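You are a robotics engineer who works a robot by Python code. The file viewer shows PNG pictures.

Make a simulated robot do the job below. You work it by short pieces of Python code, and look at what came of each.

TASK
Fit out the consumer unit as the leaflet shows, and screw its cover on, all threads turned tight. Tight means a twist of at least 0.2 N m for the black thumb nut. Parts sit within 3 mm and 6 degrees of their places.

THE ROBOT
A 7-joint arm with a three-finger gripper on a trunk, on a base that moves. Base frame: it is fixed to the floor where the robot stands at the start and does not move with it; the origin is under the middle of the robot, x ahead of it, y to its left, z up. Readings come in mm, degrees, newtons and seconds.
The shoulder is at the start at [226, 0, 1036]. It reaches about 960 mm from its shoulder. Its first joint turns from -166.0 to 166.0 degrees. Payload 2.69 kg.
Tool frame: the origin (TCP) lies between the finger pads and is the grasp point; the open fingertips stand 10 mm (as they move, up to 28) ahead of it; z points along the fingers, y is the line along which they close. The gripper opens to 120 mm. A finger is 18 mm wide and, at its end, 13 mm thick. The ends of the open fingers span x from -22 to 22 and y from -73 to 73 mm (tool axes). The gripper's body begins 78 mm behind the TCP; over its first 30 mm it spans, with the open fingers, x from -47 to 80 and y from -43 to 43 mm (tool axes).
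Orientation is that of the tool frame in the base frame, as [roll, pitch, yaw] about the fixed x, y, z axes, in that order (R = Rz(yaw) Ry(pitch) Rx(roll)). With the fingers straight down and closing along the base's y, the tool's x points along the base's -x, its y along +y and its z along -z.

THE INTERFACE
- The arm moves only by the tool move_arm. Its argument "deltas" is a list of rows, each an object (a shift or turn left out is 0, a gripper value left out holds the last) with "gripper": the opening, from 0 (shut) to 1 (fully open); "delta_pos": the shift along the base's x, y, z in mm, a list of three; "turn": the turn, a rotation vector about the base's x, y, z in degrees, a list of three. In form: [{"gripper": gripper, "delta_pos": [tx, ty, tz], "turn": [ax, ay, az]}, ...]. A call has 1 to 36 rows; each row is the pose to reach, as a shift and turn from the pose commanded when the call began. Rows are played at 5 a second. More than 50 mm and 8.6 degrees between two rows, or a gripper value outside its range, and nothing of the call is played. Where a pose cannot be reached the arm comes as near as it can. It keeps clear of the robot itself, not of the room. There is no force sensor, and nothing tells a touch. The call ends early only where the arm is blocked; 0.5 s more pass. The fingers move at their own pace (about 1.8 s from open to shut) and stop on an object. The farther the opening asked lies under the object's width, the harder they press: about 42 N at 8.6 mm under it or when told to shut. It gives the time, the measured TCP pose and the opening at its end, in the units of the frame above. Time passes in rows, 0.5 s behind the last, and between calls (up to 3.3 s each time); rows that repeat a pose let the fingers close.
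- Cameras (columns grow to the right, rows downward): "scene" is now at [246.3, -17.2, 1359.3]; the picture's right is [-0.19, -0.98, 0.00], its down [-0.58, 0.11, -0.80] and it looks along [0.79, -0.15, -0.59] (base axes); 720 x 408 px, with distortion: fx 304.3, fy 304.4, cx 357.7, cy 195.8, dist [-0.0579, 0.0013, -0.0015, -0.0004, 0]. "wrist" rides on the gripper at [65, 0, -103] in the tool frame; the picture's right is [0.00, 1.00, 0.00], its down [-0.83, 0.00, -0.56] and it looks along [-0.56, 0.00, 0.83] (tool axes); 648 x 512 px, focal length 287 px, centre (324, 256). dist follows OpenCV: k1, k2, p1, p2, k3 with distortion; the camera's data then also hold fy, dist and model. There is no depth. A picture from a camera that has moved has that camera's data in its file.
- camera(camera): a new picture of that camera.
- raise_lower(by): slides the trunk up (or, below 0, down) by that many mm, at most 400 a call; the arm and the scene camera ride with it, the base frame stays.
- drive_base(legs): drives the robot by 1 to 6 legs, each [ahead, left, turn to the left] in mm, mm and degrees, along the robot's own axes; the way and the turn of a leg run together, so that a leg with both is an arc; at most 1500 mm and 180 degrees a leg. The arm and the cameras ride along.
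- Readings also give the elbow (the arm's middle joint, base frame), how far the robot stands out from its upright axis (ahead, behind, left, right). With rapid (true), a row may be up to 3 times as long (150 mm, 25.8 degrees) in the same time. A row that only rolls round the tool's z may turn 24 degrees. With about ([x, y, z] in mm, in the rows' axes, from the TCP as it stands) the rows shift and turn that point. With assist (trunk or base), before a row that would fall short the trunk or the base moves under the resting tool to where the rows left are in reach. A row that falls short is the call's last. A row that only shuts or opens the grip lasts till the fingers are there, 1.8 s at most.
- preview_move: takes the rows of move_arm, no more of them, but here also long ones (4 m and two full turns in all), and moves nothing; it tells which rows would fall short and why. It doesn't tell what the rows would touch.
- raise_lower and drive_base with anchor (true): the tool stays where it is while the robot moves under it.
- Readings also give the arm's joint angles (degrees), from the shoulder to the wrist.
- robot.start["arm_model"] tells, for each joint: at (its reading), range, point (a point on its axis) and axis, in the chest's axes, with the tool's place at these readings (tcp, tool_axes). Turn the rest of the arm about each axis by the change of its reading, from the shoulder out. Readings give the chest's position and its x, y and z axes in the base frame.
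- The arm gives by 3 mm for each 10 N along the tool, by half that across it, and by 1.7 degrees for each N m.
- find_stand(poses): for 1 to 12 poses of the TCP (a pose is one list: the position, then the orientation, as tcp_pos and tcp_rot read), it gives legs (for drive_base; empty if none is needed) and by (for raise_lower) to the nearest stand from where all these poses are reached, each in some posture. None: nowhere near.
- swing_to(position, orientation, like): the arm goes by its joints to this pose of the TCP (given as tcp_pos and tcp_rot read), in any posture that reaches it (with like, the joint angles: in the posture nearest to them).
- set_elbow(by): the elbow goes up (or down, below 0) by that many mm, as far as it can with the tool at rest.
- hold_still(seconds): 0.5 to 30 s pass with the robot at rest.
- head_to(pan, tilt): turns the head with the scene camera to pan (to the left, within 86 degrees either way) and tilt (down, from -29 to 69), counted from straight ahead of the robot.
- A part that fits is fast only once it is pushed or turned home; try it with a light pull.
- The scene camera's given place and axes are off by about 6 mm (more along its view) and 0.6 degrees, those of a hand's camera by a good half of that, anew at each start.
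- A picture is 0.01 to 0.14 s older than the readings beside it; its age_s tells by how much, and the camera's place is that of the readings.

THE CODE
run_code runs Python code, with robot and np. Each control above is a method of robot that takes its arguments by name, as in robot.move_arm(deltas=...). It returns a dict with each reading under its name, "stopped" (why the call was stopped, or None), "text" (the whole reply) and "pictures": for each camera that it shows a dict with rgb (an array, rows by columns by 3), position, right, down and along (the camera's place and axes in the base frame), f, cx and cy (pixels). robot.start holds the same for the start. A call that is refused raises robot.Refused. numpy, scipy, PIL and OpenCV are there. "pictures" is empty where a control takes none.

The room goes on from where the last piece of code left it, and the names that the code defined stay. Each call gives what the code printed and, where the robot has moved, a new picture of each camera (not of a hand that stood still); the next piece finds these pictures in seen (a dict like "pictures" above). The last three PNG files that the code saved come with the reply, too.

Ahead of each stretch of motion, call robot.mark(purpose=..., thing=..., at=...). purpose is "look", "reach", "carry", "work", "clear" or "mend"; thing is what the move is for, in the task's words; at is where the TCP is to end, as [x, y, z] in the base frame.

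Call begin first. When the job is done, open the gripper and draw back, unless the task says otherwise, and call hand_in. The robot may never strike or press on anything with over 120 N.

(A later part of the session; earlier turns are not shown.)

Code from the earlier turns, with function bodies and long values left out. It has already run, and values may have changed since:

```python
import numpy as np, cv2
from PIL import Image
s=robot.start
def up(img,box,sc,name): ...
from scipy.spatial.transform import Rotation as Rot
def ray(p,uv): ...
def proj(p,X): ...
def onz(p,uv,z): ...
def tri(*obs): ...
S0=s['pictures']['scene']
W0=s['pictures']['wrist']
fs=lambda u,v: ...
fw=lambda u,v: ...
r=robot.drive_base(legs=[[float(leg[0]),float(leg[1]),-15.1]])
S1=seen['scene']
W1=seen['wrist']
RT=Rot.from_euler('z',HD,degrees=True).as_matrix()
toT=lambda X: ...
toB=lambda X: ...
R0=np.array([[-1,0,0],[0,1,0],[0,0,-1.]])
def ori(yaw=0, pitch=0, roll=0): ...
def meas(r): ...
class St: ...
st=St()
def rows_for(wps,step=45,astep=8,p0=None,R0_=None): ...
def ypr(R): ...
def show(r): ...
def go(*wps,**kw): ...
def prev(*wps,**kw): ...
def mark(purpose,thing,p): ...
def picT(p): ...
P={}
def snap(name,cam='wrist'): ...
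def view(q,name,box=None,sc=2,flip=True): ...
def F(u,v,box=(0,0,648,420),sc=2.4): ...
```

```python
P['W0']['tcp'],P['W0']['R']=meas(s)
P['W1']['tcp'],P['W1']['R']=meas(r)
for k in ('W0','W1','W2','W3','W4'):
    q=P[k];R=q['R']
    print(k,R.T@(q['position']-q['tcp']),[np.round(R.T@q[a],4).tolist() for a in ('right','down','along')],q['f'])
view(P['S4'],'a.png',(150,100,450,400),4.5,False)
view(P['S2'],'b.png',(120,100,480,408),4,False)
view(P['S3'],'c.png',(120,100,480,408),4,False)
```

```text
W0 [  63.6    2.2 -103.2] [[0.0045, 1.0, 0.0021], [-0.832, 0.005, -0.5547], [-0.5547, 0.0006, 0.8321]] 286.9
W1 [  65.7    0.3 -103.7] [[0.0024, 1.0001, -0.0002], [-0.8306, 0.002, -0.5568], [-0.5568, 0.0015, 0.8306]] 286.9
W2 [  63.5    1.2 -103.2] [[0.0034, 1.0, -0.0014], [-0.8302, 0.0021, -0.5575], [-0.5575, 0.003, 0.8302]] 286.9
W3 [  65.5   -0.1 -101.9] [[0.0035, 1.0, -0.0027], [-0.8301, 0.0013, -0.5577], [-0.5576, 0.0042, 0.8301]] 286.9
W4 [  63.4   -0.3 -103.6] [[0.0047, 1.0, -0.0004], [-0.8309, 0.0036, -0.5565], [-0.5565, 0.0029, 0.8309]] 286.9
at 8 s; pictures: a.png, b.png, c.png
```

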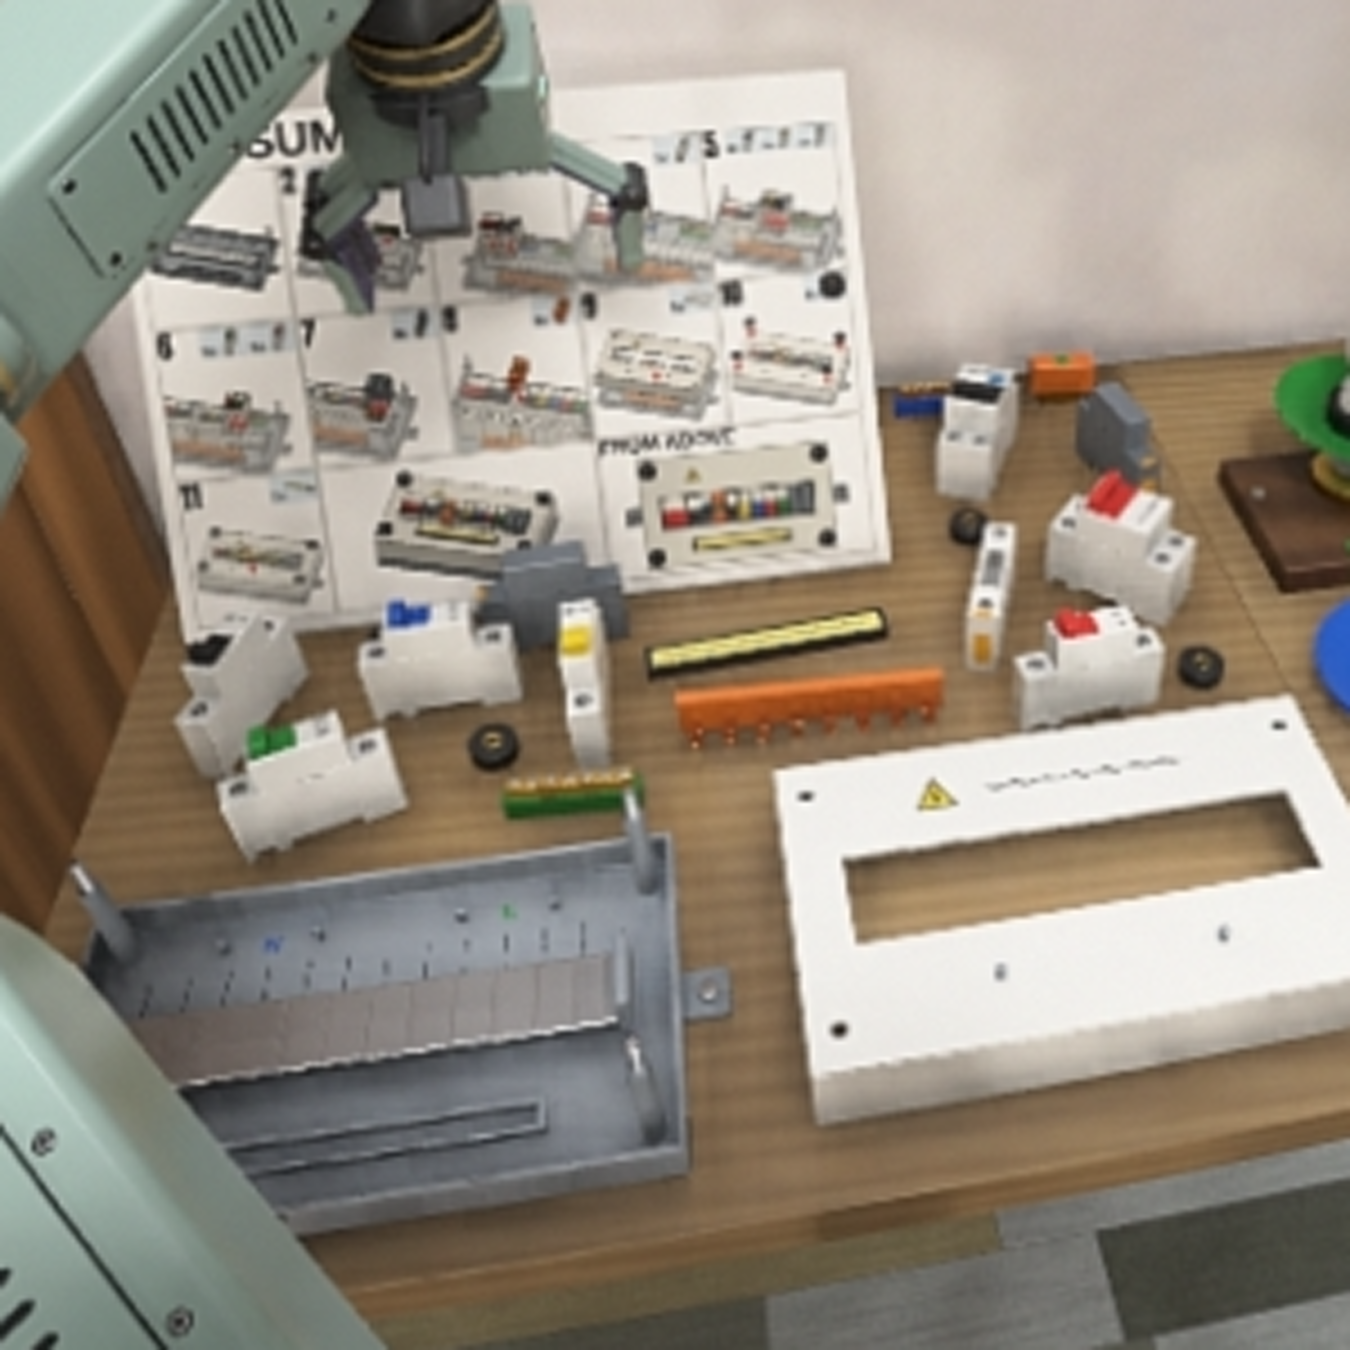

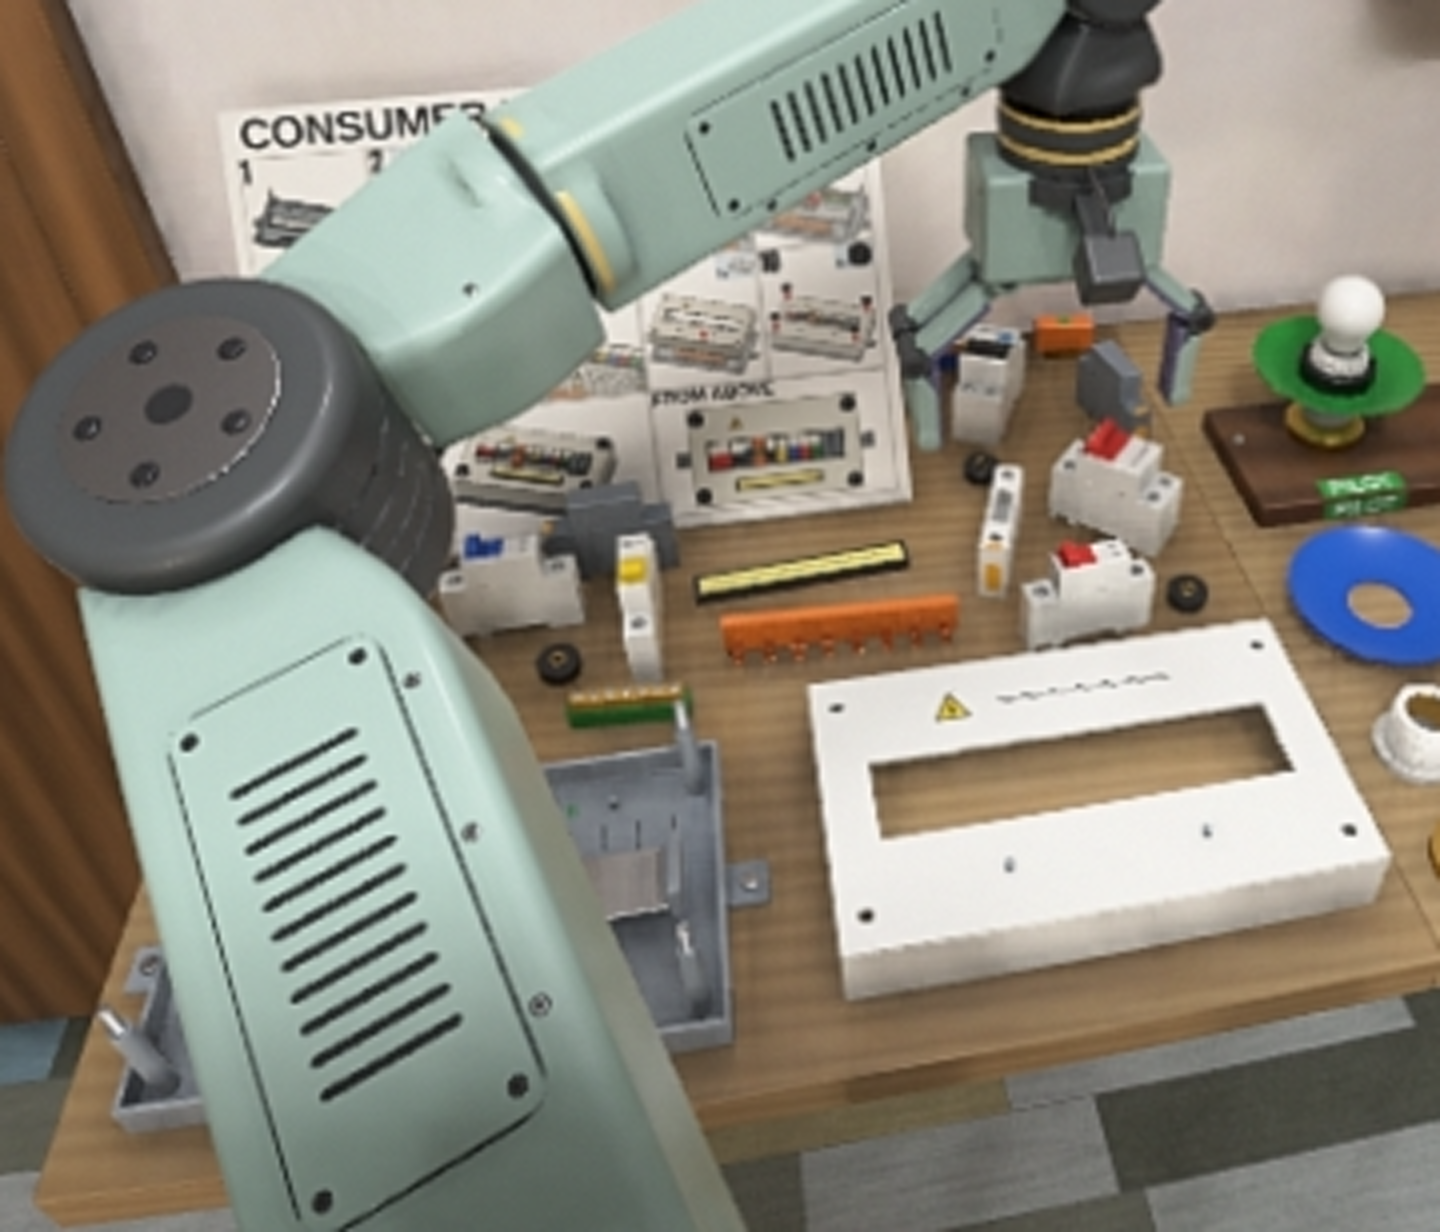

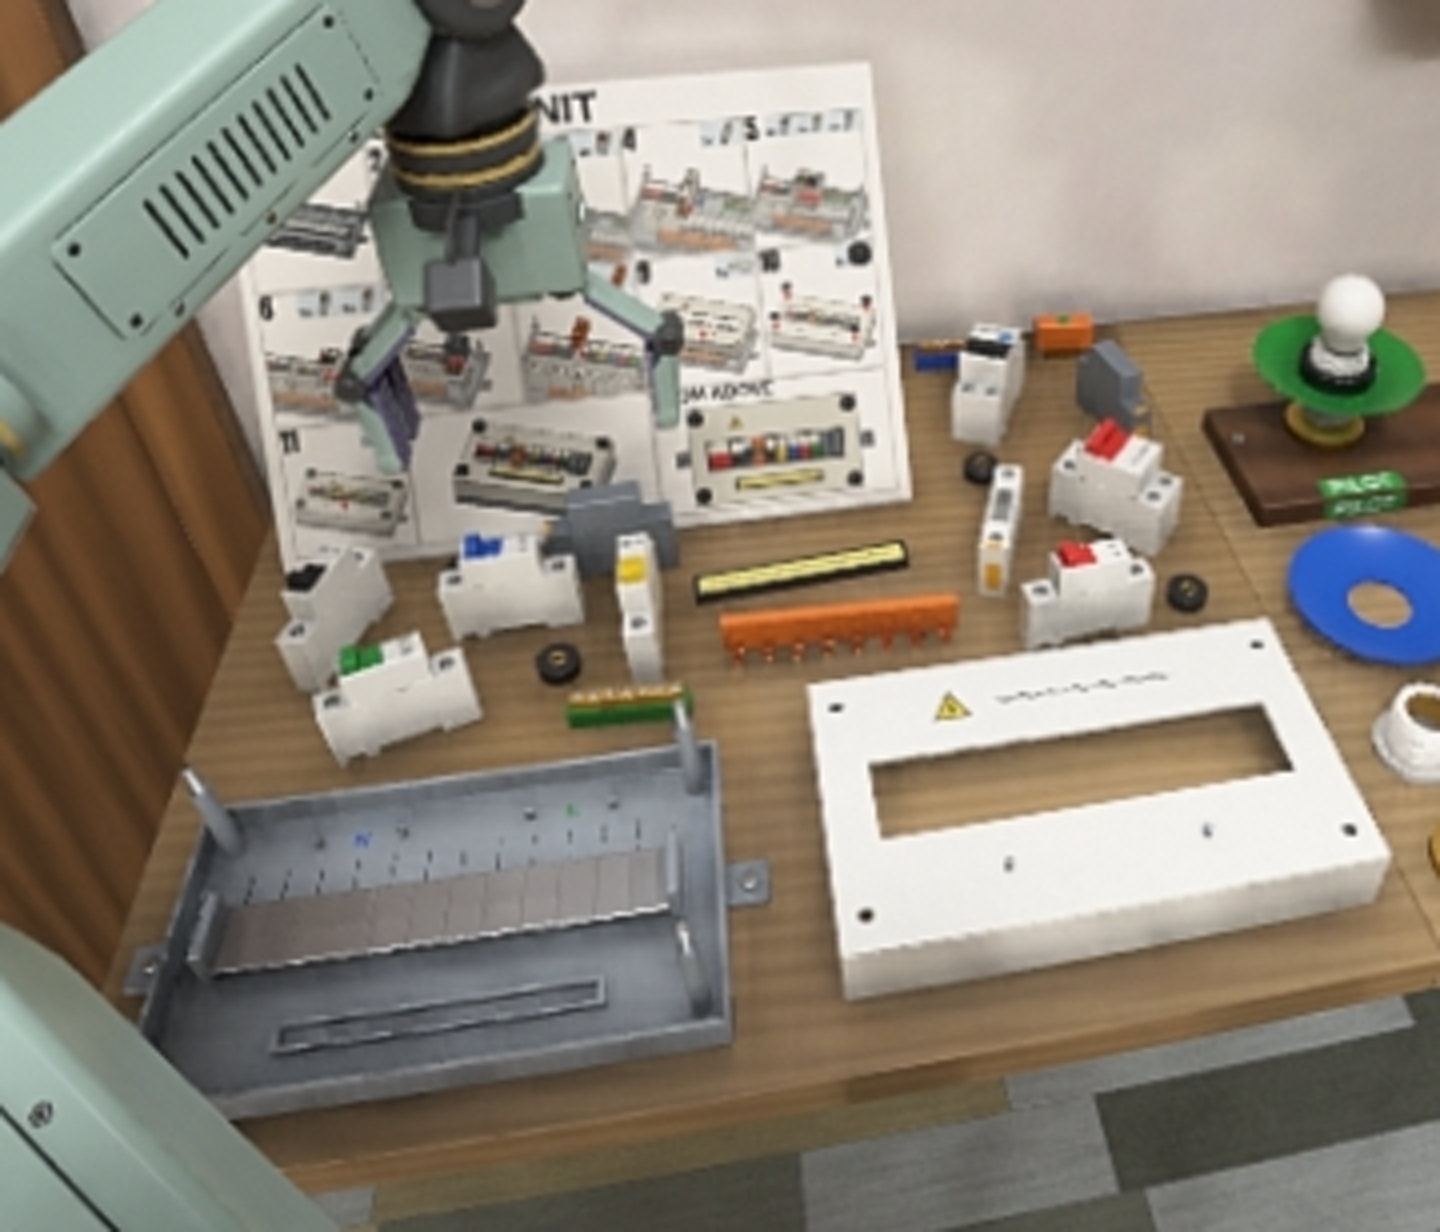

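```python
def G(u,v,box=(120,100,480,408),sc=4):
    return ((u+.5)/sc-.5+box[0],(v+.5)/sc-.5+box[1])
for a,b in [((868,62),(1350,105)),((912,498),(1296,916)),((218,112),(137,94))]:
    print(tri((P['S2'],G(*a)),(P['W4'],F(*b))))
print(tri((P['W2'],F(686,367)),(P['W4'],F(1296,916)),(P['S2'],G(912,498))))
print(tri((P['W2'],F(784,331)),(P['W4'],F(1413,855)),(P['W3'],F(1286,386))))
print(tri((P['W2'],F(131,565)),(P['W3'],F(722,638))))
print(tri((P['W2'],F(406,793)),(P['W3'],F(1219,910))))
print(tri((P['W2'],F(937,139)),(P['W4'],F(1412,553))))
print(tri((P['W2'],F(68,830)),(P['W3'],F(990,967))))
```

```text
(array([1242. ,  -17.9, 1052.2]), [7.5034340531166865, 7.503434053116877])
(array([1091.3,  -21. ,  780.7]), [0.36669833721081463, 0.36669833721072786])
(array([1195.9,  380.1, 1067.1]), [2.7563396849126196, 2.756339684912767])
(array([1085.8,  -13.6,  791.7]), [6.808786833576331, 1.9775940917610932, 7.571293299165709])
(array([1099.9,  -62.4,  807.4]), [2.1729761088285606, 3.0504792474492435, 5.089501384142145])
(array([966.7, 224.7, 811. ]), [1.2459705356002826, 1.245970535600174])
(array([879.4,  66.1, 837.2]), [1.1449156356392975, 1.1449156356394046])
(array([1243.5, -159.7,  827.5]), [0.2917638800262929, 0.2917638800262765])
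(array([868.4, 146.3, 868.5]), [0.675097882573863, 0.6750978825739234])
at 8 s; pictures: none, as the robot has not moved
```

```python
w=dict(p=[1150,200,1072],R=ori(0,54))
prev(w)
mark('look','leaflet',w['p'])
go(w)
view(snap('W5'),'a.png',(0,0,648,420),2.4)
view(P['W5'],'b.png',(324,0,648,200),4.8)
view(P['W5'],'c.png',(0,0,324,200),4.8)
```

```text
4 every row is in reach
t 9.4 T [1150.1  197.8 1072.3] ypr [ 0.3 53.9 -0.2] err [ 0.1 -2.2  0.3] open 120.3 J [-56.0, 100.1, 74.4, 87.3, 111.3, 61.2, 141.9] elb [ 654.5  362.9 1109.7] stop None
at 9 s; pictures: scene, wrist, a.png, b.png, c.png
```

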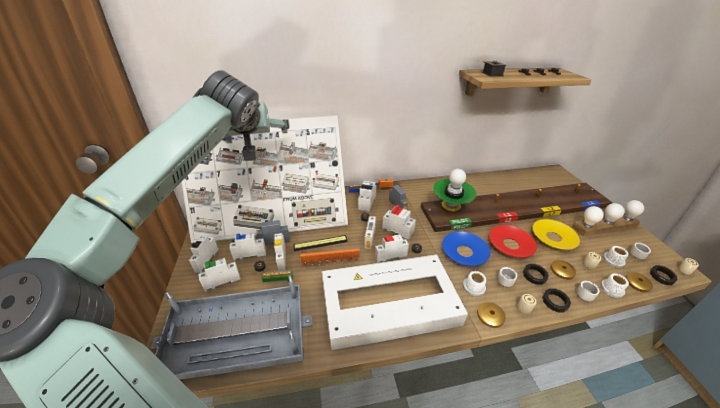

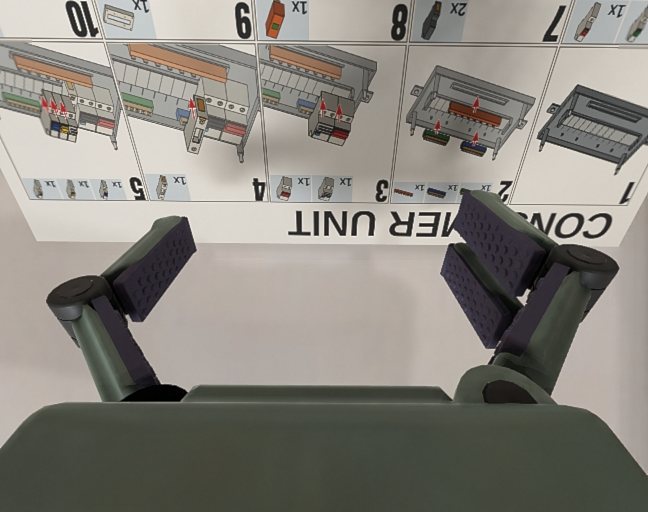

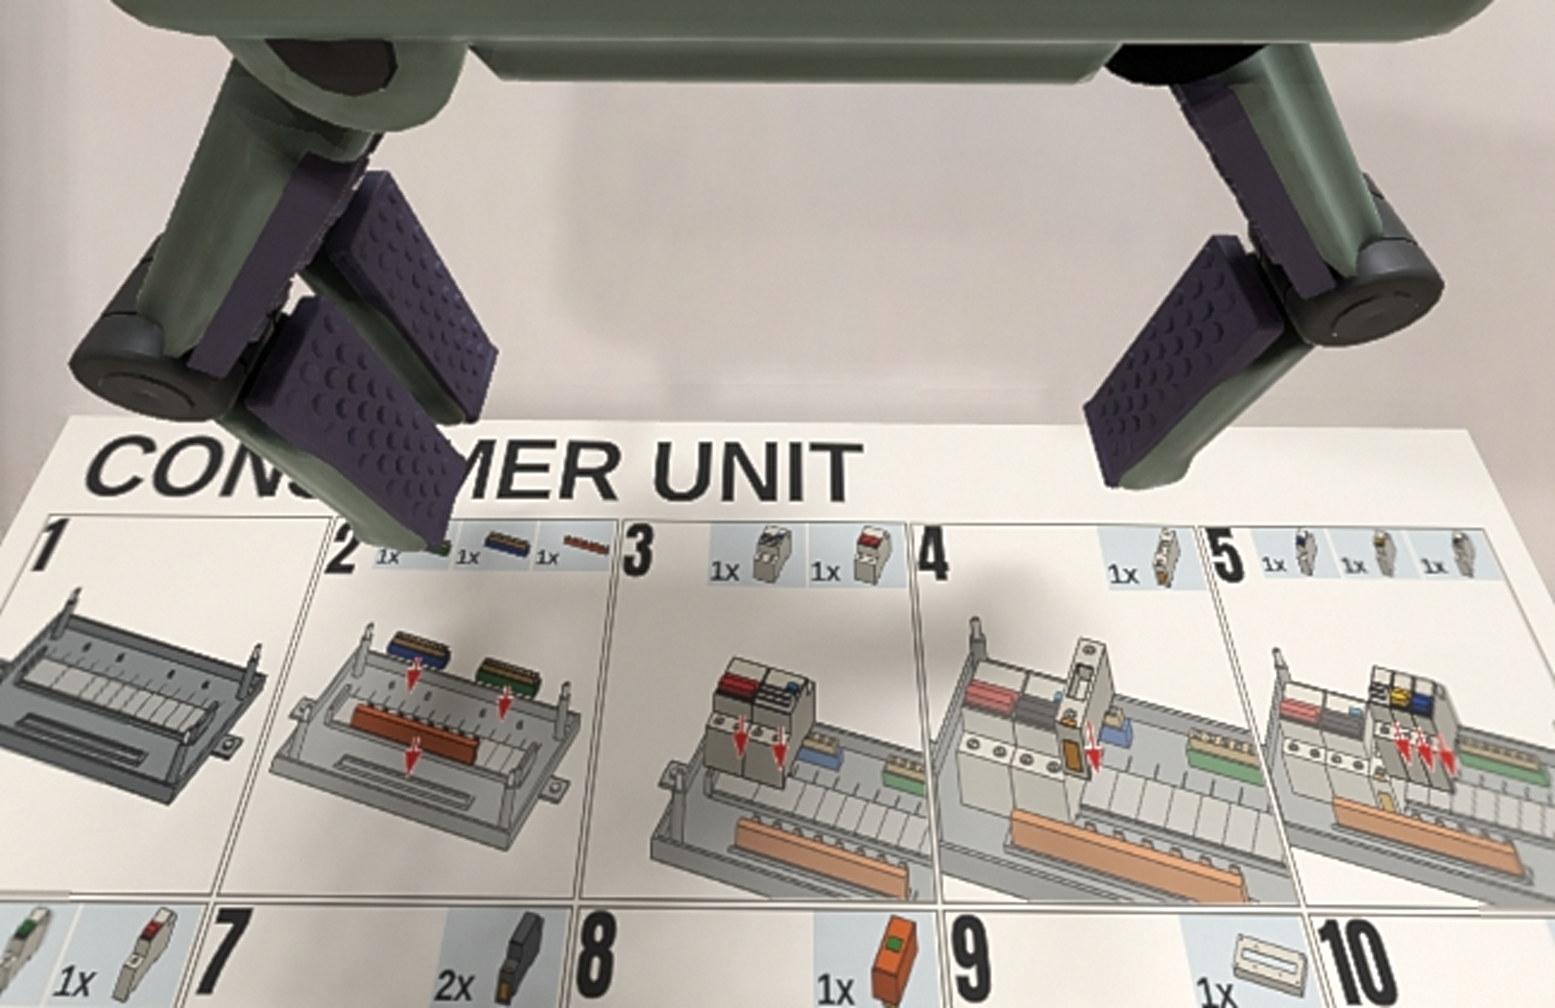

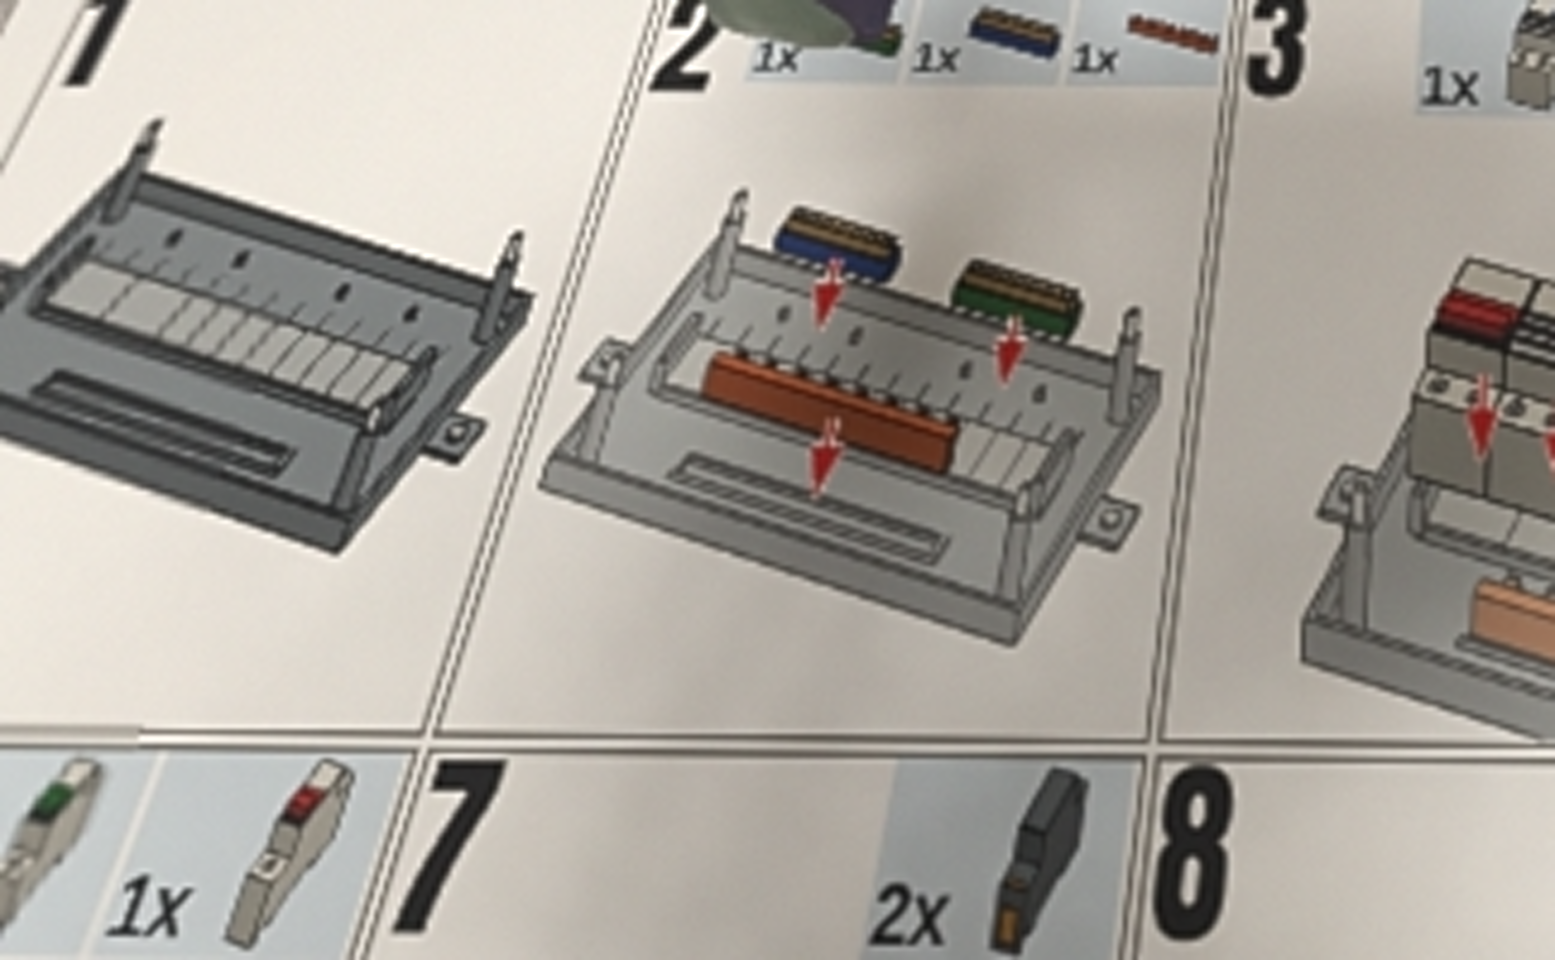

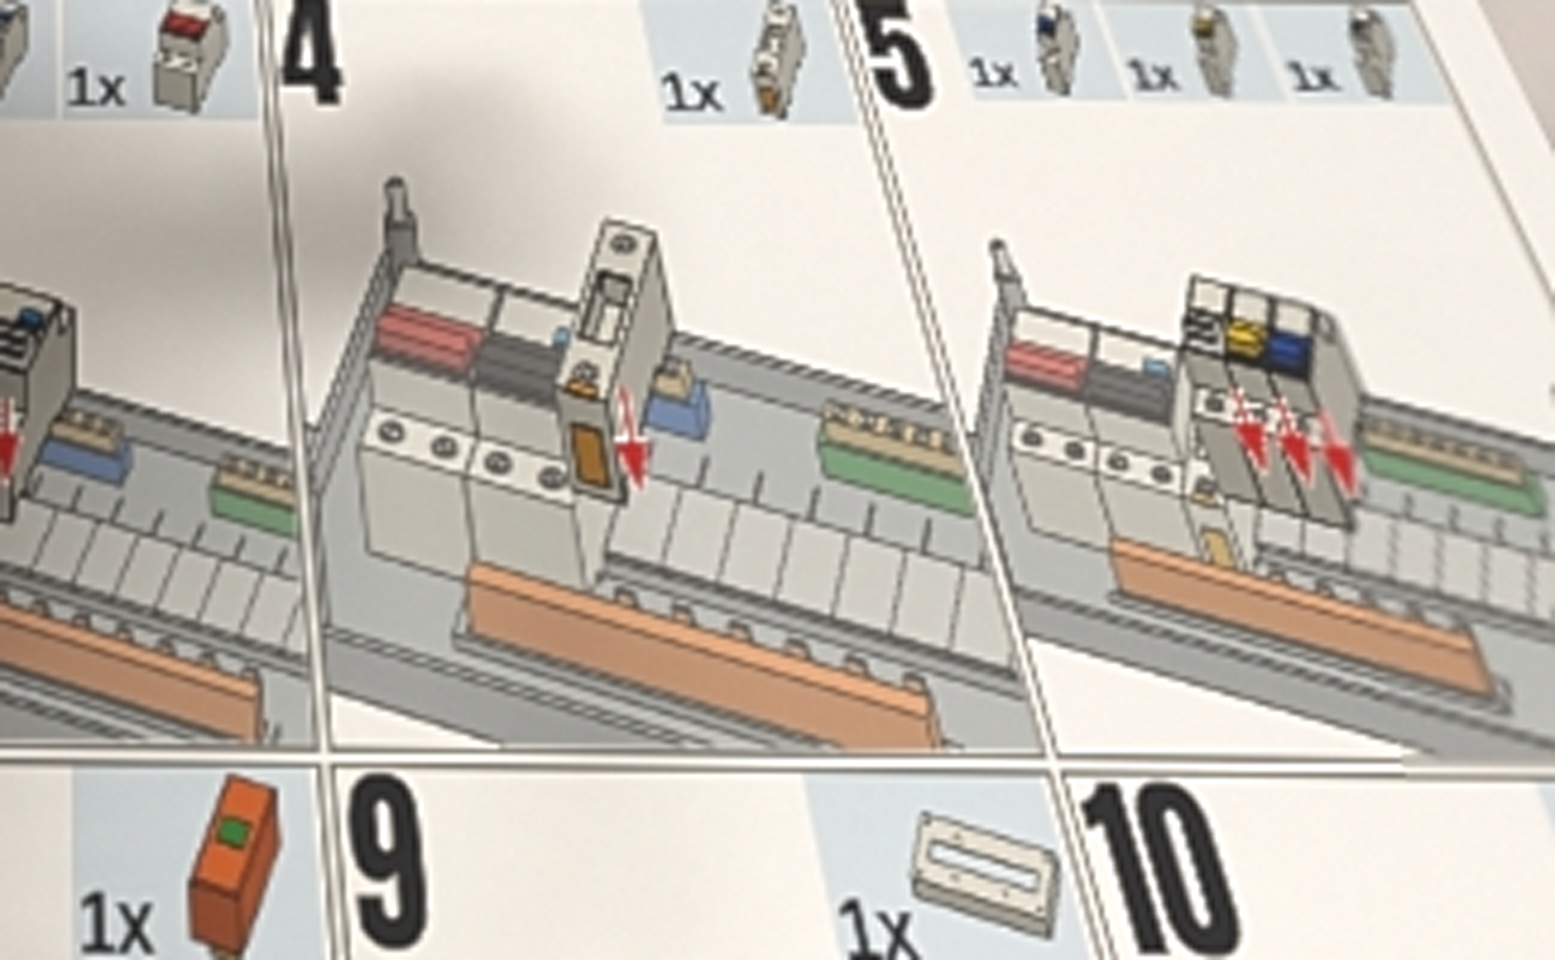

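```python
from scipy.optimize import least_squares
gm=np.ones((512,648),np.uint8)*255
for poly in ([(0,512),(0,400),(95,398),(70,335),(42,305),(48,282),(100,268),(160,212),(192,212),(200,252),(145,325),(165,380),(455,380),(485,355),(436,280),(452,215),(465,185),(490,188),(550,238),(600,243),(624,262),(615,295),(585,320),(560,398),(648,400),(648,512)],):
    cv2.fillPoly(gm,[np.array(poly)],0)
sift=cv2.SIFT_create(contrastThreshold=0.015)
def feats(q,mask):
    g=cv2.cvtColor(q['rgb'],cv2.COLOR_RGB2GRAY);g=cv2.resize(g,None,fx=2,fy=2,interpolation=cv2.INTER_CUBIC)
    k,d=sift.detectAndCompute(g,None if mask is None else cv2.resize(mask,None,fx=2,fy=2))
    return (np.array([x.pt for x in k])+.5-0.25)/2-.5,d
FE={k:feats(P[k],gm) for k in ('W1','W2','W3','W4','W5')}
bf=cv2.BFMatcher()
M={}
ks=list(FE)
for i,a in enumerate(ks):
    for b in ks[i+1:]:
        mm=[m for m,n in bf.knnMatch(FE[a][1],FE[b][1],k=2) if m.distance<0.75*n.distance]
        out=[]
        for m in mm:
            ua,ub=FE[a][0][m.queryIdx],FE[b][0][m.trainIdx]
            X,e=tri((P[a],ua),(P[b],ub))
            if e[0]<6 and 740<X[2]<1100 and 650<X[0]<1350: out.append((ua,ub,X,e[0]))
        M[a,b]=out;print(a,b,len(mm),len(out),np.median([o[3] for o in out]) if out else None)
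```

```text
W1 W2 82 9 0.2518211936224913
W1 W3 69 1 0.8697543959904666
W1 W4 48 3 0.8875078986259178
W1 W5 39 0 None
W2 W3 234 120 1.2248467201270188
W2 W4 173 99 0.5335374048293817
W2 W5 77 0 None
W3 W4 636 469 0.591445948216825
W3 W5 125 0 None
W4 W5 399 231 1.1018968346003597
at 9 s; pictures: none, as the robot has not moved
```

```python
CM_p=np.array([64.6,0.4,-103.1]);CM_R=np.array([[0.0037,1,-0.0008],[-0.8307,0.0025,-0.5567],[-0.5567,0.0026,0.8307]]).T
CM_R=Rot.from_matrix(CM_R).as_matrix()
def camtool(f=286.9,dp=np.zeros(3),dr=np.zeros(3),c=(323.5,255.5)):
    R=Rot.from_rotvec(dr,degrees=True).as_matrix()@CM_R
    return dict(position=CM_p+dp,right=R[:,0],down=R[:,1],along=R[:,2],f=f,cx=c[0],cy=c[1])
tips=np.array([[-9,-60.15,10],[9,-60.15,10],[-22,60.15,10],[-4,60.15,10],[4,60.15,10],[22,60.15,10]])
print(proj(camtool(),tips))
print(np.array([F(*x) for x in [(1086,405),(1112,487),(497,350),(478,422),(465,457),(443,547)]]))
def crop(q,name,box,sc,flip=False,pts=None,lines=None,grid=10,gain=1.0):
    x0,y0,x1,y1=[int(b) for b in box];H,W=q['rgb'].shape[:2]
    x0,y0,x1,y1=max(x0,0),max(y0,0),min(x1,W),min(y1,H)
    im=cv2.resize(np.ascontiguousarray(q['rgb'][y0:y1,x0:x1]),None,fx=sc,fy=sc,interpolation=cv2.INTER_CUBIC)
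    if gain!=1: im=(255*(im/255.)**(1/gain)).astype(np.uint8)
    T=lambda u:(int(round(((u[0]-x0+.5)*sc-.5)*16)),int(round(((u[1]-y0+.5)*sc-.5)*16)))
    if lines is not None:
        for ln in lines:
            col=ln[2] if len(ln)>2 else (255,0,255)
            if np.all(np.abs(ln[0])<5000) and np.all(np.abs(ln[1])<5000): cv2.line(im,T(ln[0]),T(ln[1]),col,1,cv2.LINE_AA,4)
    if pts is not None:
        for u in pts:
            if np.all(np.abs(u)<5000): cv2.circle(im,T(u),40,(255,0,0),1,cv2.LINE_AA,4)
    if grid:
        for x in range((x0//grid+1)*grid,x1,grid):
            X=int((x-x0+.5)*sc);cv2.line(im,(X,0),(X,8),(255,255,0),1);cv2.putText(im,str(x),(X-12,20),0,0.4,(255,255,0),1)
        for y in range((y0//grid+1)*grid,y1,grid):
            Y=int((y-y0+.5)*sc);cv2.line(im,(0,Y),(8,Y),(255,255,0),1);cv2.putText(im,str(y),(10,Y+4),0,0.4,(255,255,0),1)
    if flip: im=im[::-1,::-1]
    if name: Image.fromarray(np.ascontiguousarray(im)).save(name)
    return im
crop(P['W5'],'a.png',(420,170,640,400),5,pts=proj(camtool(),tips),gain=1.6)
crop(P['W5'],'b.png',(30,190,220,400),5,pts=proj(camtool(),tips),gain=1.6);
```

```text
[[193.8 251.3]
 [183.6 216.6]
 [443.1 273.9]
 [452.3 242.9]
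 [456.9 227.5]
 [468.4 188.7]]
[[194.8 250.5]
 [184.  216.4]
 [440.2 273.5]
 [448.1 243.5]
 [453.5 228.9]
 [462.7 191.4]]
at 9 s; pictures: a.png, b.png
```

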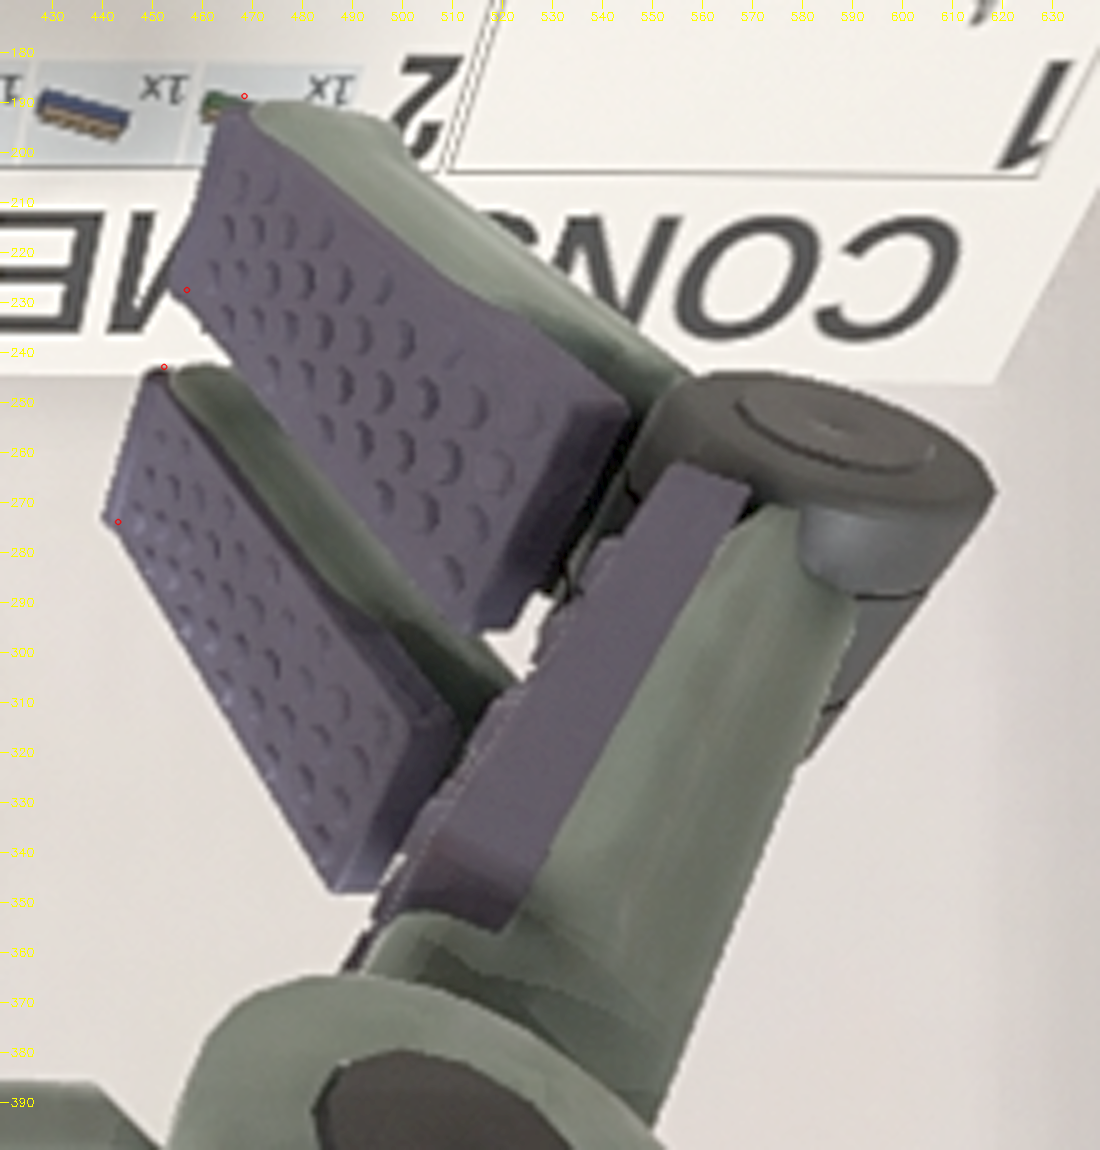

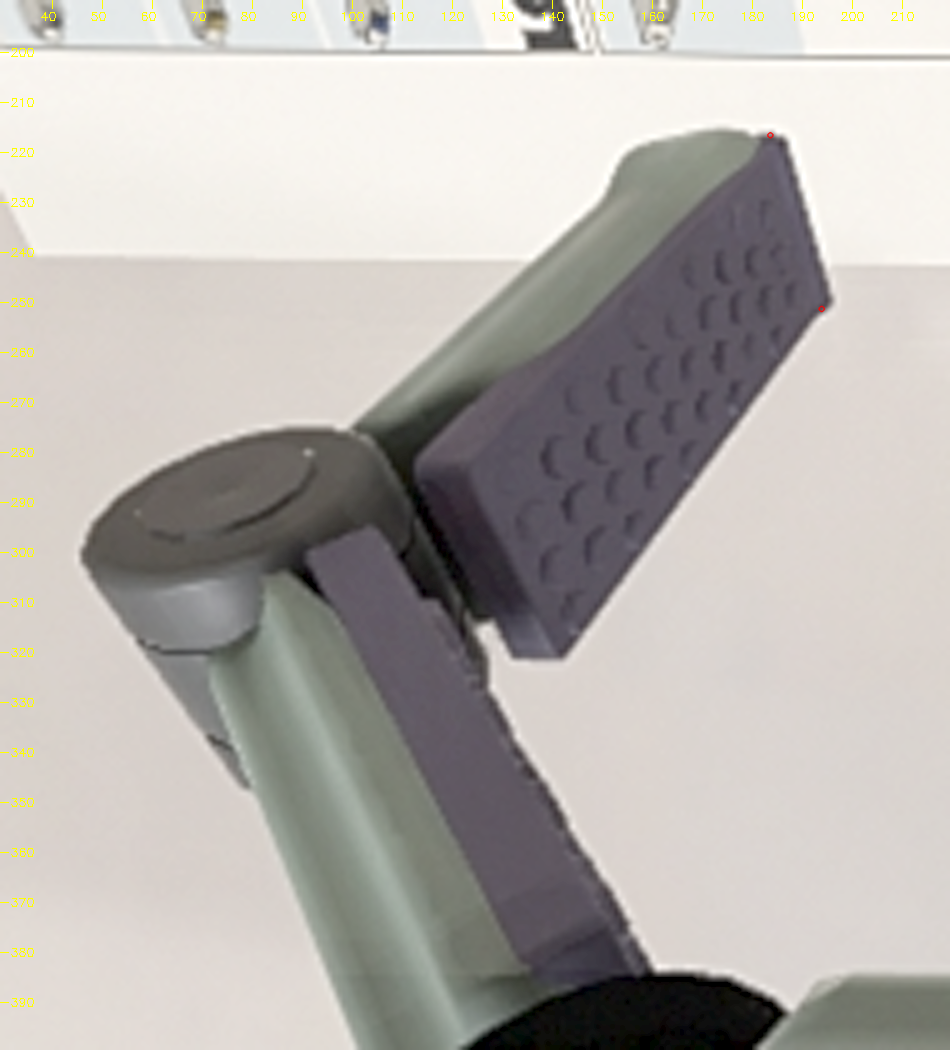

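```python
from scipy.sparse import lil_matrix
def avgpose(q):
    # tool pose from camera reading and from tcp reading, averaged
    if 'raw' not in q: q['raw']={k:np.array(q[k]) for k in ('position','right','down','along')}
    w=q['raw'];Rc=Rot.from_matrix(np.c_[w['right'],w['down'],w['along']]).as_matrix()
    R2=Rc@CM_R.T;p2=w['position']-R2@CM_p
    Rm=Rot.from_matrix([R2,q['R']]).mean().as_matrix()
    return (p2+q['tcp'])/2,Rm
CAL=dict(f=286.9,dp=np.zeros(3),dr=np.zeros(3))
def mkcam(p,R,cal):
    c=camtool(cal['f'],cal['dp'],cal['dr'])
    return dict(position=p+R@c['position'],right=R@c['right'],down=R@c['down'],along=R@c['along'],f=c['f'],cx=c['cx'],cy=c['cy'])
tipobs=np.array([[196.2,250.0],[186.8,217.0],[440.0,273.6],[448.6,243.6],[453.6,228.3],[463.4,191.3]])
def BA(names,tracks,fixcal=False,tipw=0.3,verbose=True,extra=None):
    # tracks: list of dict name->uv
    base={k:avgpose(P[k]) for k in names}
    cams0={k:mkcam(*base[k],CAL) for k in names}
    X0=np.array([tri(*[(cams0[k],uv) for k,uv in t.items()])[0] for t in tracks])
    n=len(names);idx={k:[] for k in names};uvs={k:[] for k in names}
    for i,t in enumerate(tracks):
        for k,uv in t.items(): idx[k].append(i);uvs[k].append(uv)
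    idx={k:np.array(v,int) for k,v in idx.items()};uvs={k:np.array(v).reshape(-1,2) for k,v in uvs.items()}
    def unpack(x):
        cal=dict(f=x[0],dp=x[1:4],dr=x[4:7]) if not fixcal else CAL
        ps={k:(base[k][0]+x[7+6*i:10+6*i],Rot.from_rotvec(x[10+6*i:13+6*i],degrees=True).as_matrix()@base[k][1]) for i,k in enumerate(names)}
        return cal,ps,x[7+6*n:].reshape(-1,3)
    def res(x):
        cal,ps,X=unpack(x)
        out=[[(x[0]-286.9)/4],x[1:4]/3,x[4:7]/0.35,(proj(camtool(x[0],x[1:4],x[4:7]),tips)-tipobs).ravel()*tipw,x[7:7+6*n]/np.tile([.6,.6,.6,.08,.08,.08],n)]
        for k in names:
            if len(idx[k]):
                e=(proj(mkcam(*ps[k],cal),X[idx[k]])-uvs[k])/0.4
                m=np.linalg.norm(e,axis=1,keepdims=True)+1e-9
                out.append((e*np.sqrt(4*np.log1p(m*m/4))/m).ravel())
        return np.concatenate(out)
    x=np.r_[CAL['f'],CAL['dp'],CAL['dr'],np.zeros(6*n),X0.ravel()]
    # Gauss-Newton with Schur-free sparse solve
    m=len(res(x));Sp=lil_matrix((m,len(x)),dtype=int);Sp[:19,:7]=1
    for i in range(6*n): Sp[19+i,7+i]=1
    o=19+6*n
    for i,k in enumerate(names):
        for j in idx[k]:
            Sp[o:o+2,:7]=1;Sp[o:o+2,7+6*i:13+6*i]=1;Sp[o:o+2,7+6*n+3*j:10+6*n+3*j]=1;o+=2
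    from scipy.optimize._numdiff import approx_derivative,group_columns
    from scipy.sparse.linalg import spsolve
    import scipy.sparse as sp
    Sp=Sp.tocsr();gr=group_columns(Sp);lam=1e-4;c0=np.sum(res(x)**2)
    for it in range(40):
        J=approx_derivative(res,x,method='2-point',abs_step=1e-4,sparsity=(Sp,gr));e=res(x)
        H=(J.T@J).tocsc();dx=spsolve(H+lam*sp.eye(len(x)).tocsc(),-J.T@e)
        c1=np.sum(res(x+dx)**2)
        if c1<c0:
            x=x+dx;d=c0-c1;c0=c1;lam/=3
            if d<0.02: break
        else: lam=lam*10+1e-3
    cal,ps,X=unpack(x)
    if verbose:
        Hc=(H+1e-6*sp.eye(len(x))).tocsc();E=np.zeros((len(x),7));E[:7]=np.eye(7);C=spsolve(Hc,E)[:7]
        print('it',it,'cost',c0,'n',m,'cal',np.round(x[:7],2).tolist(),'sd',np.round(np.sqrt(np.diag(C)),2).tolist())
        for i,k in enumerate(names):
            e=np.linalg.norm(proj(mkcam(*ps[k],cal),X[idx[k]])-uvs[k],axis=1) if len(idx[k]) else [0]
            print(k,np.round(x[7+6*i:13+6*i],2).tolist(),len(e),round(float(np.median(e)),2))
    return cal,ps,X
def tracks_from(M,maxn=120):
    T=[]
    for (a,b),out in M.items():
        if len(out)<6: continue
        sel=np.random.RandomState(0).permutation(len(out))[:maxn]
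        T+=[{a:out[i][0],b:out[i][1]} for i in sel]
    return T
TR=tracks_from({k:v for k,v in M.items() if 'W1' not in k})
cal,ps,X=BA(['W2','W3','W4','W5'],TR)
```

```text
it 39 cost 1947.3272388991759 n 1879 cal [281.03, 0.15, 0.5, -1.21, 0.2, 0.2, -0.04] sd [0.93, 0.74, 0.69, 0.96, 0.11, 0.24, 0.1]
W2 [-0.09, 0.23, -0.05, 0.03, 0.06, 0.03] 219 0.09
W3 [0.26, 0.02, -0.34, -0.03, -0.05, -0.01] 240 0.1
W4 [-0.83, -0.67, 0.83, -0.02, -0.09, -0.04] 339 0.08
W5 [0.6, 0.38, -0.16, 0.01, 0.09, 0.03] 120 0.1
at 9 s; pictures: none, as the robot has not moved
```

```python
def apply(cal,ps):
    CAL.update(cal)
    for k,(p,R) in ps.items():
        P[k].update(mkcam(p,R,CAL));P[k]['pose']=(p,R)
# drop outliers and refit
def clean(names,TR,cal,ps,X,th=0.6):
    cams={k:mkcam(*ps[k],cal) for k in names}
    return [t for t,x in zip(TR,X) if max(np.linalg.norm(proj(cams[k],x)[0]-uv) for k,uv in t.items())<th]
N=['W2','W3','W4','W5']
TR=clean(N,TR,cal,ps,X);CAL.update(cal)
cal,ps,X=BA(N,TR);apply(cal,ps)
sel=[x for t,x in zip(TR,X) if set(t)=={'W2','W3'}];sel=np.array(sel)
print(np.histogram(sel[:,2],bins=np.arange(780,870,2)))
for nm,obs in dict(nutA=[('W2',(131,565)),('W3',(722,638))],nutB=[('W2',(784,331)),('W4',(1413,855)),('W3',(1286,386))],hole=[('W2',(406,793)),('W3',(1219,910))],cart=[('W2',(937,139)),('W4',(1412,553))],stud=[('W2',(68,830)),('W3',(990,967))],lf=[('W2',(686,367)),('W4',(1296,916))],lfTR=[('W5',(1467,429)),('W4',(1350,105))],g1=[('W2',(105,652)),('W3',(757,737))],g7=[('W2',(241,659)),('W3',(903,746))]).items():
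    print(nm,tri(*[(P[k],F(*u)) for k,u in obs]))
crop(P['W2'],'a.png',(200,260,360,380),9,flip=False,gain=1.2);
```

```text
it 8 cost 95.66675529133354 n 1575 cal [281.13, -0.42, 0.58, -1.25, 0.19, 0.34, -0.05] sd [0.95, 0.74, 0.69, 0.97, 0.11, 0.24, 0.1]
W2 [-0.14, -0.07, -0.1, 0.0, 0.01, 0.02] 196 0.08
W3 [0.46, 0.26, -0.25, -0.02, -0.02, 0.01] 215 0.09
W4 [-0.23, -0.49, 0.42, 0.0, -0.06, -0.03] 282 0.08
W5 [-0.09, 0.3, -0.07, 0.01, 0.09, 0.02] 73 0.08
(array([0, 0, 0, 0, 0, 0, 0, 0, 0, 0, 0, 0, 0, 0, 0, 0, 0, 0, 0, 0, 0, 0, 0, 1, 1, 0, 0, 1, 0, 1, 3, 0, 0, 1, 2, 2, 0, 0, 2, 0, 2, 0, 4, 2]), array([780, 782, 784, 786, 788, 790, 792, 794, 796, 798, 800, 802, 804, 806, 808, 810, 812, 814, 816, 818, 820, 822, 824, 826, 828, 830, 832, 834, 836, 838,
       840, 842, 844, 846, 848, 850, 852, 854, 856, 858, 860, 862, 864, 866, 868]))
nutA (array([962.8, 225.3, 815. ]), [0.07144620267610448, 0.07144620267609758])
nutB (array([1094.2,  -61.9,  814.2]), [1.6513938681208649, 1.188360583035349, 2.7967209133104944])
hole (array([876.1,  65.6, 841.7]), [0.11795851284254244, 0.11795851284265967])
cart (array([1234.3, -158.4,  835.5]), [0.6849406261572974, 0.6849406261575097])
stud (array([865.5, 146.2, 871.8]), [0.29391614334242083, 0.29391614334255245])
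lf (array([1078. ,   -8.5,  805.6]), [0.10065021392061842, 0.10065021392055187])
lfTR (array([1235.5,  -12.5, 1063.2]), [0.2765137237764966, 0.27651372377691724])
g1 (array([925.2, 209.9, 822. ]), [0.23007020771972664, 0.23007020771983297])
g7 (array([922.8, 155.4, 820.8]), [0.007834729620836518, 0.007834729620980216])
at 9 s; pictures: a.png
```

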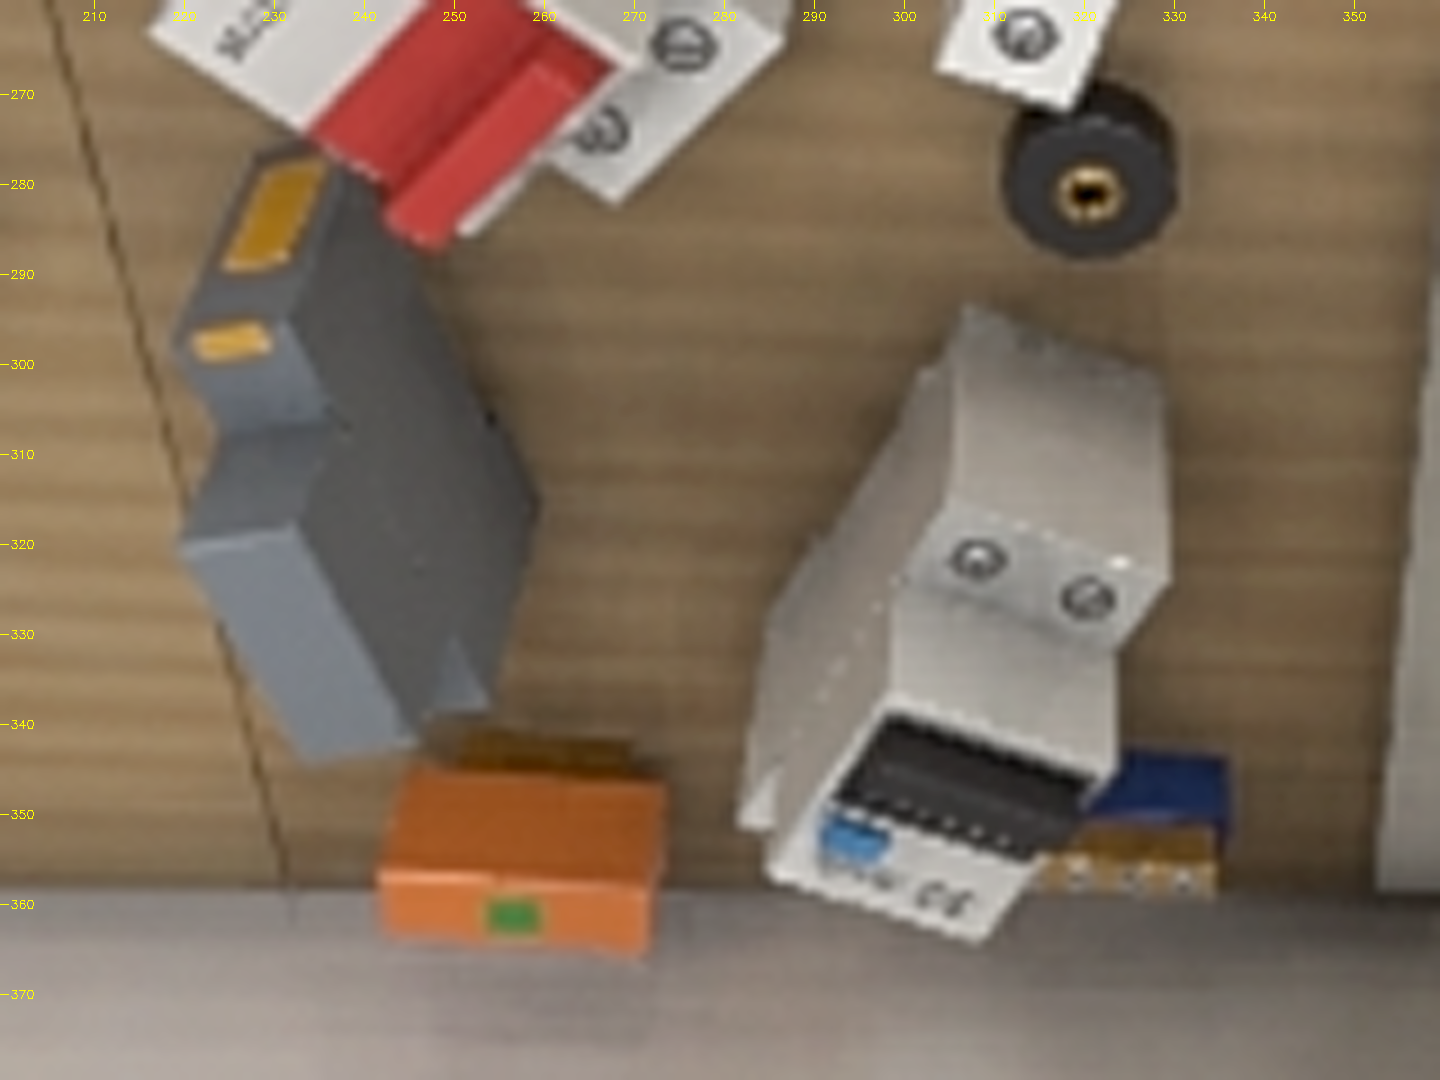

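```python
ZT=804.
q=P['W2']
for nm,uv,z in [('back',(280,358.5),ZT),('blueFL',(335.5,343.5),ZT),('bluescrew1',(331,357),821.5),('bluescrew3',(319.5,357),821.5),('rcdF',(307,293.5),ZT),('rcdFL',(328,301),ZT),('cart',(256.5,361.3),835.5)]:
    print(nm,onz(q,uv,z))
def ortho(q,z,a0,a1,l0,l1,res=0.5):
    aa,ll=np.meshgrid(np.arange(a1,a0,-res),np.arange(l1,l0,-res),indexing='ij')
    uv=proj(q,np.c_[aa.ravel(),ll.ravel(),np.full(aa.size,z)]).astype(np.float32).reshape(*aa.shape,2)
    return cv2.remap(np.ascontiguousarray(q['rgb']),uv[...,0],uv[...,1],cv2.INTER_CUBIC)
# table height by photo-consistency on bare wood
for z in np.arange(799,811,1.):
    sc=[]
    for (a0,a1,l0,l1) in [(915,940,-10,130),(1035,1065,30,110)]:
        i1=cv2.cvtColor(ortho(P['W2'],z,a0,a1,l0,l1,1),7).astype(np.float32);i2=cv2.cvtColor(ortho(P['W3'],z,a0,a1,l0,l1,1),7).astype(np.float32)
        i1-=cv2.GaussianBlur(i1,(0,0),4);i2-=cv2.GaussianBlur(i2,(0,0),4);sc.append(round(float(np.corrcoef(i1.ravel(),i2.ravel())[0,1]),2))
    print(z,sc)
def pose6(p,R): return [float(x) for x in np.r_[toB(p),Rot.from_matrix(RT@R).as_euler('xyz',degrees=True)]]
print(robot.find_stand(poses=[pose6([1235,-75,840],ori(0)),pose6([1235,-160,900],ori(0)),pose6([735,146,880],ori(90)),pose6([1000,350,900],ori(90))])['text'])
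```

```text
back [1270.7 -130.5  804. ]
blueFL [1231.8  -38.   804. ]
bluescrew1 [1242.7  -45.4  821.5]
bluescrew3 [1242.8  -63.5  821.5]
rcdF [1126.3  -81.   804. ]
rcdFL [1140.2  -51.3  804. ]
cart [1235.1 -159.3  835.5]
799.0 [0.91, 0.22]
800.0 [0.9, 0.18]
801.0 [0.9, 0.15]
802.0 [0.89, 0.12]
803.0 [0.89, 0.1]
804.0 [0.88, 0.09]
805.0 [0.87, 0.07]
806.0 [0.86, 0.05]
807.0 [0.85, 0.04]
808.0 [0.84, 0.03]
809.0 [0.83, 0.02]
810.0 [0.82, 0.02]
legs: [[300.0, -225.0, 0.0]]
by: 0.0
at 9 s; pictures: scene, wrist
```

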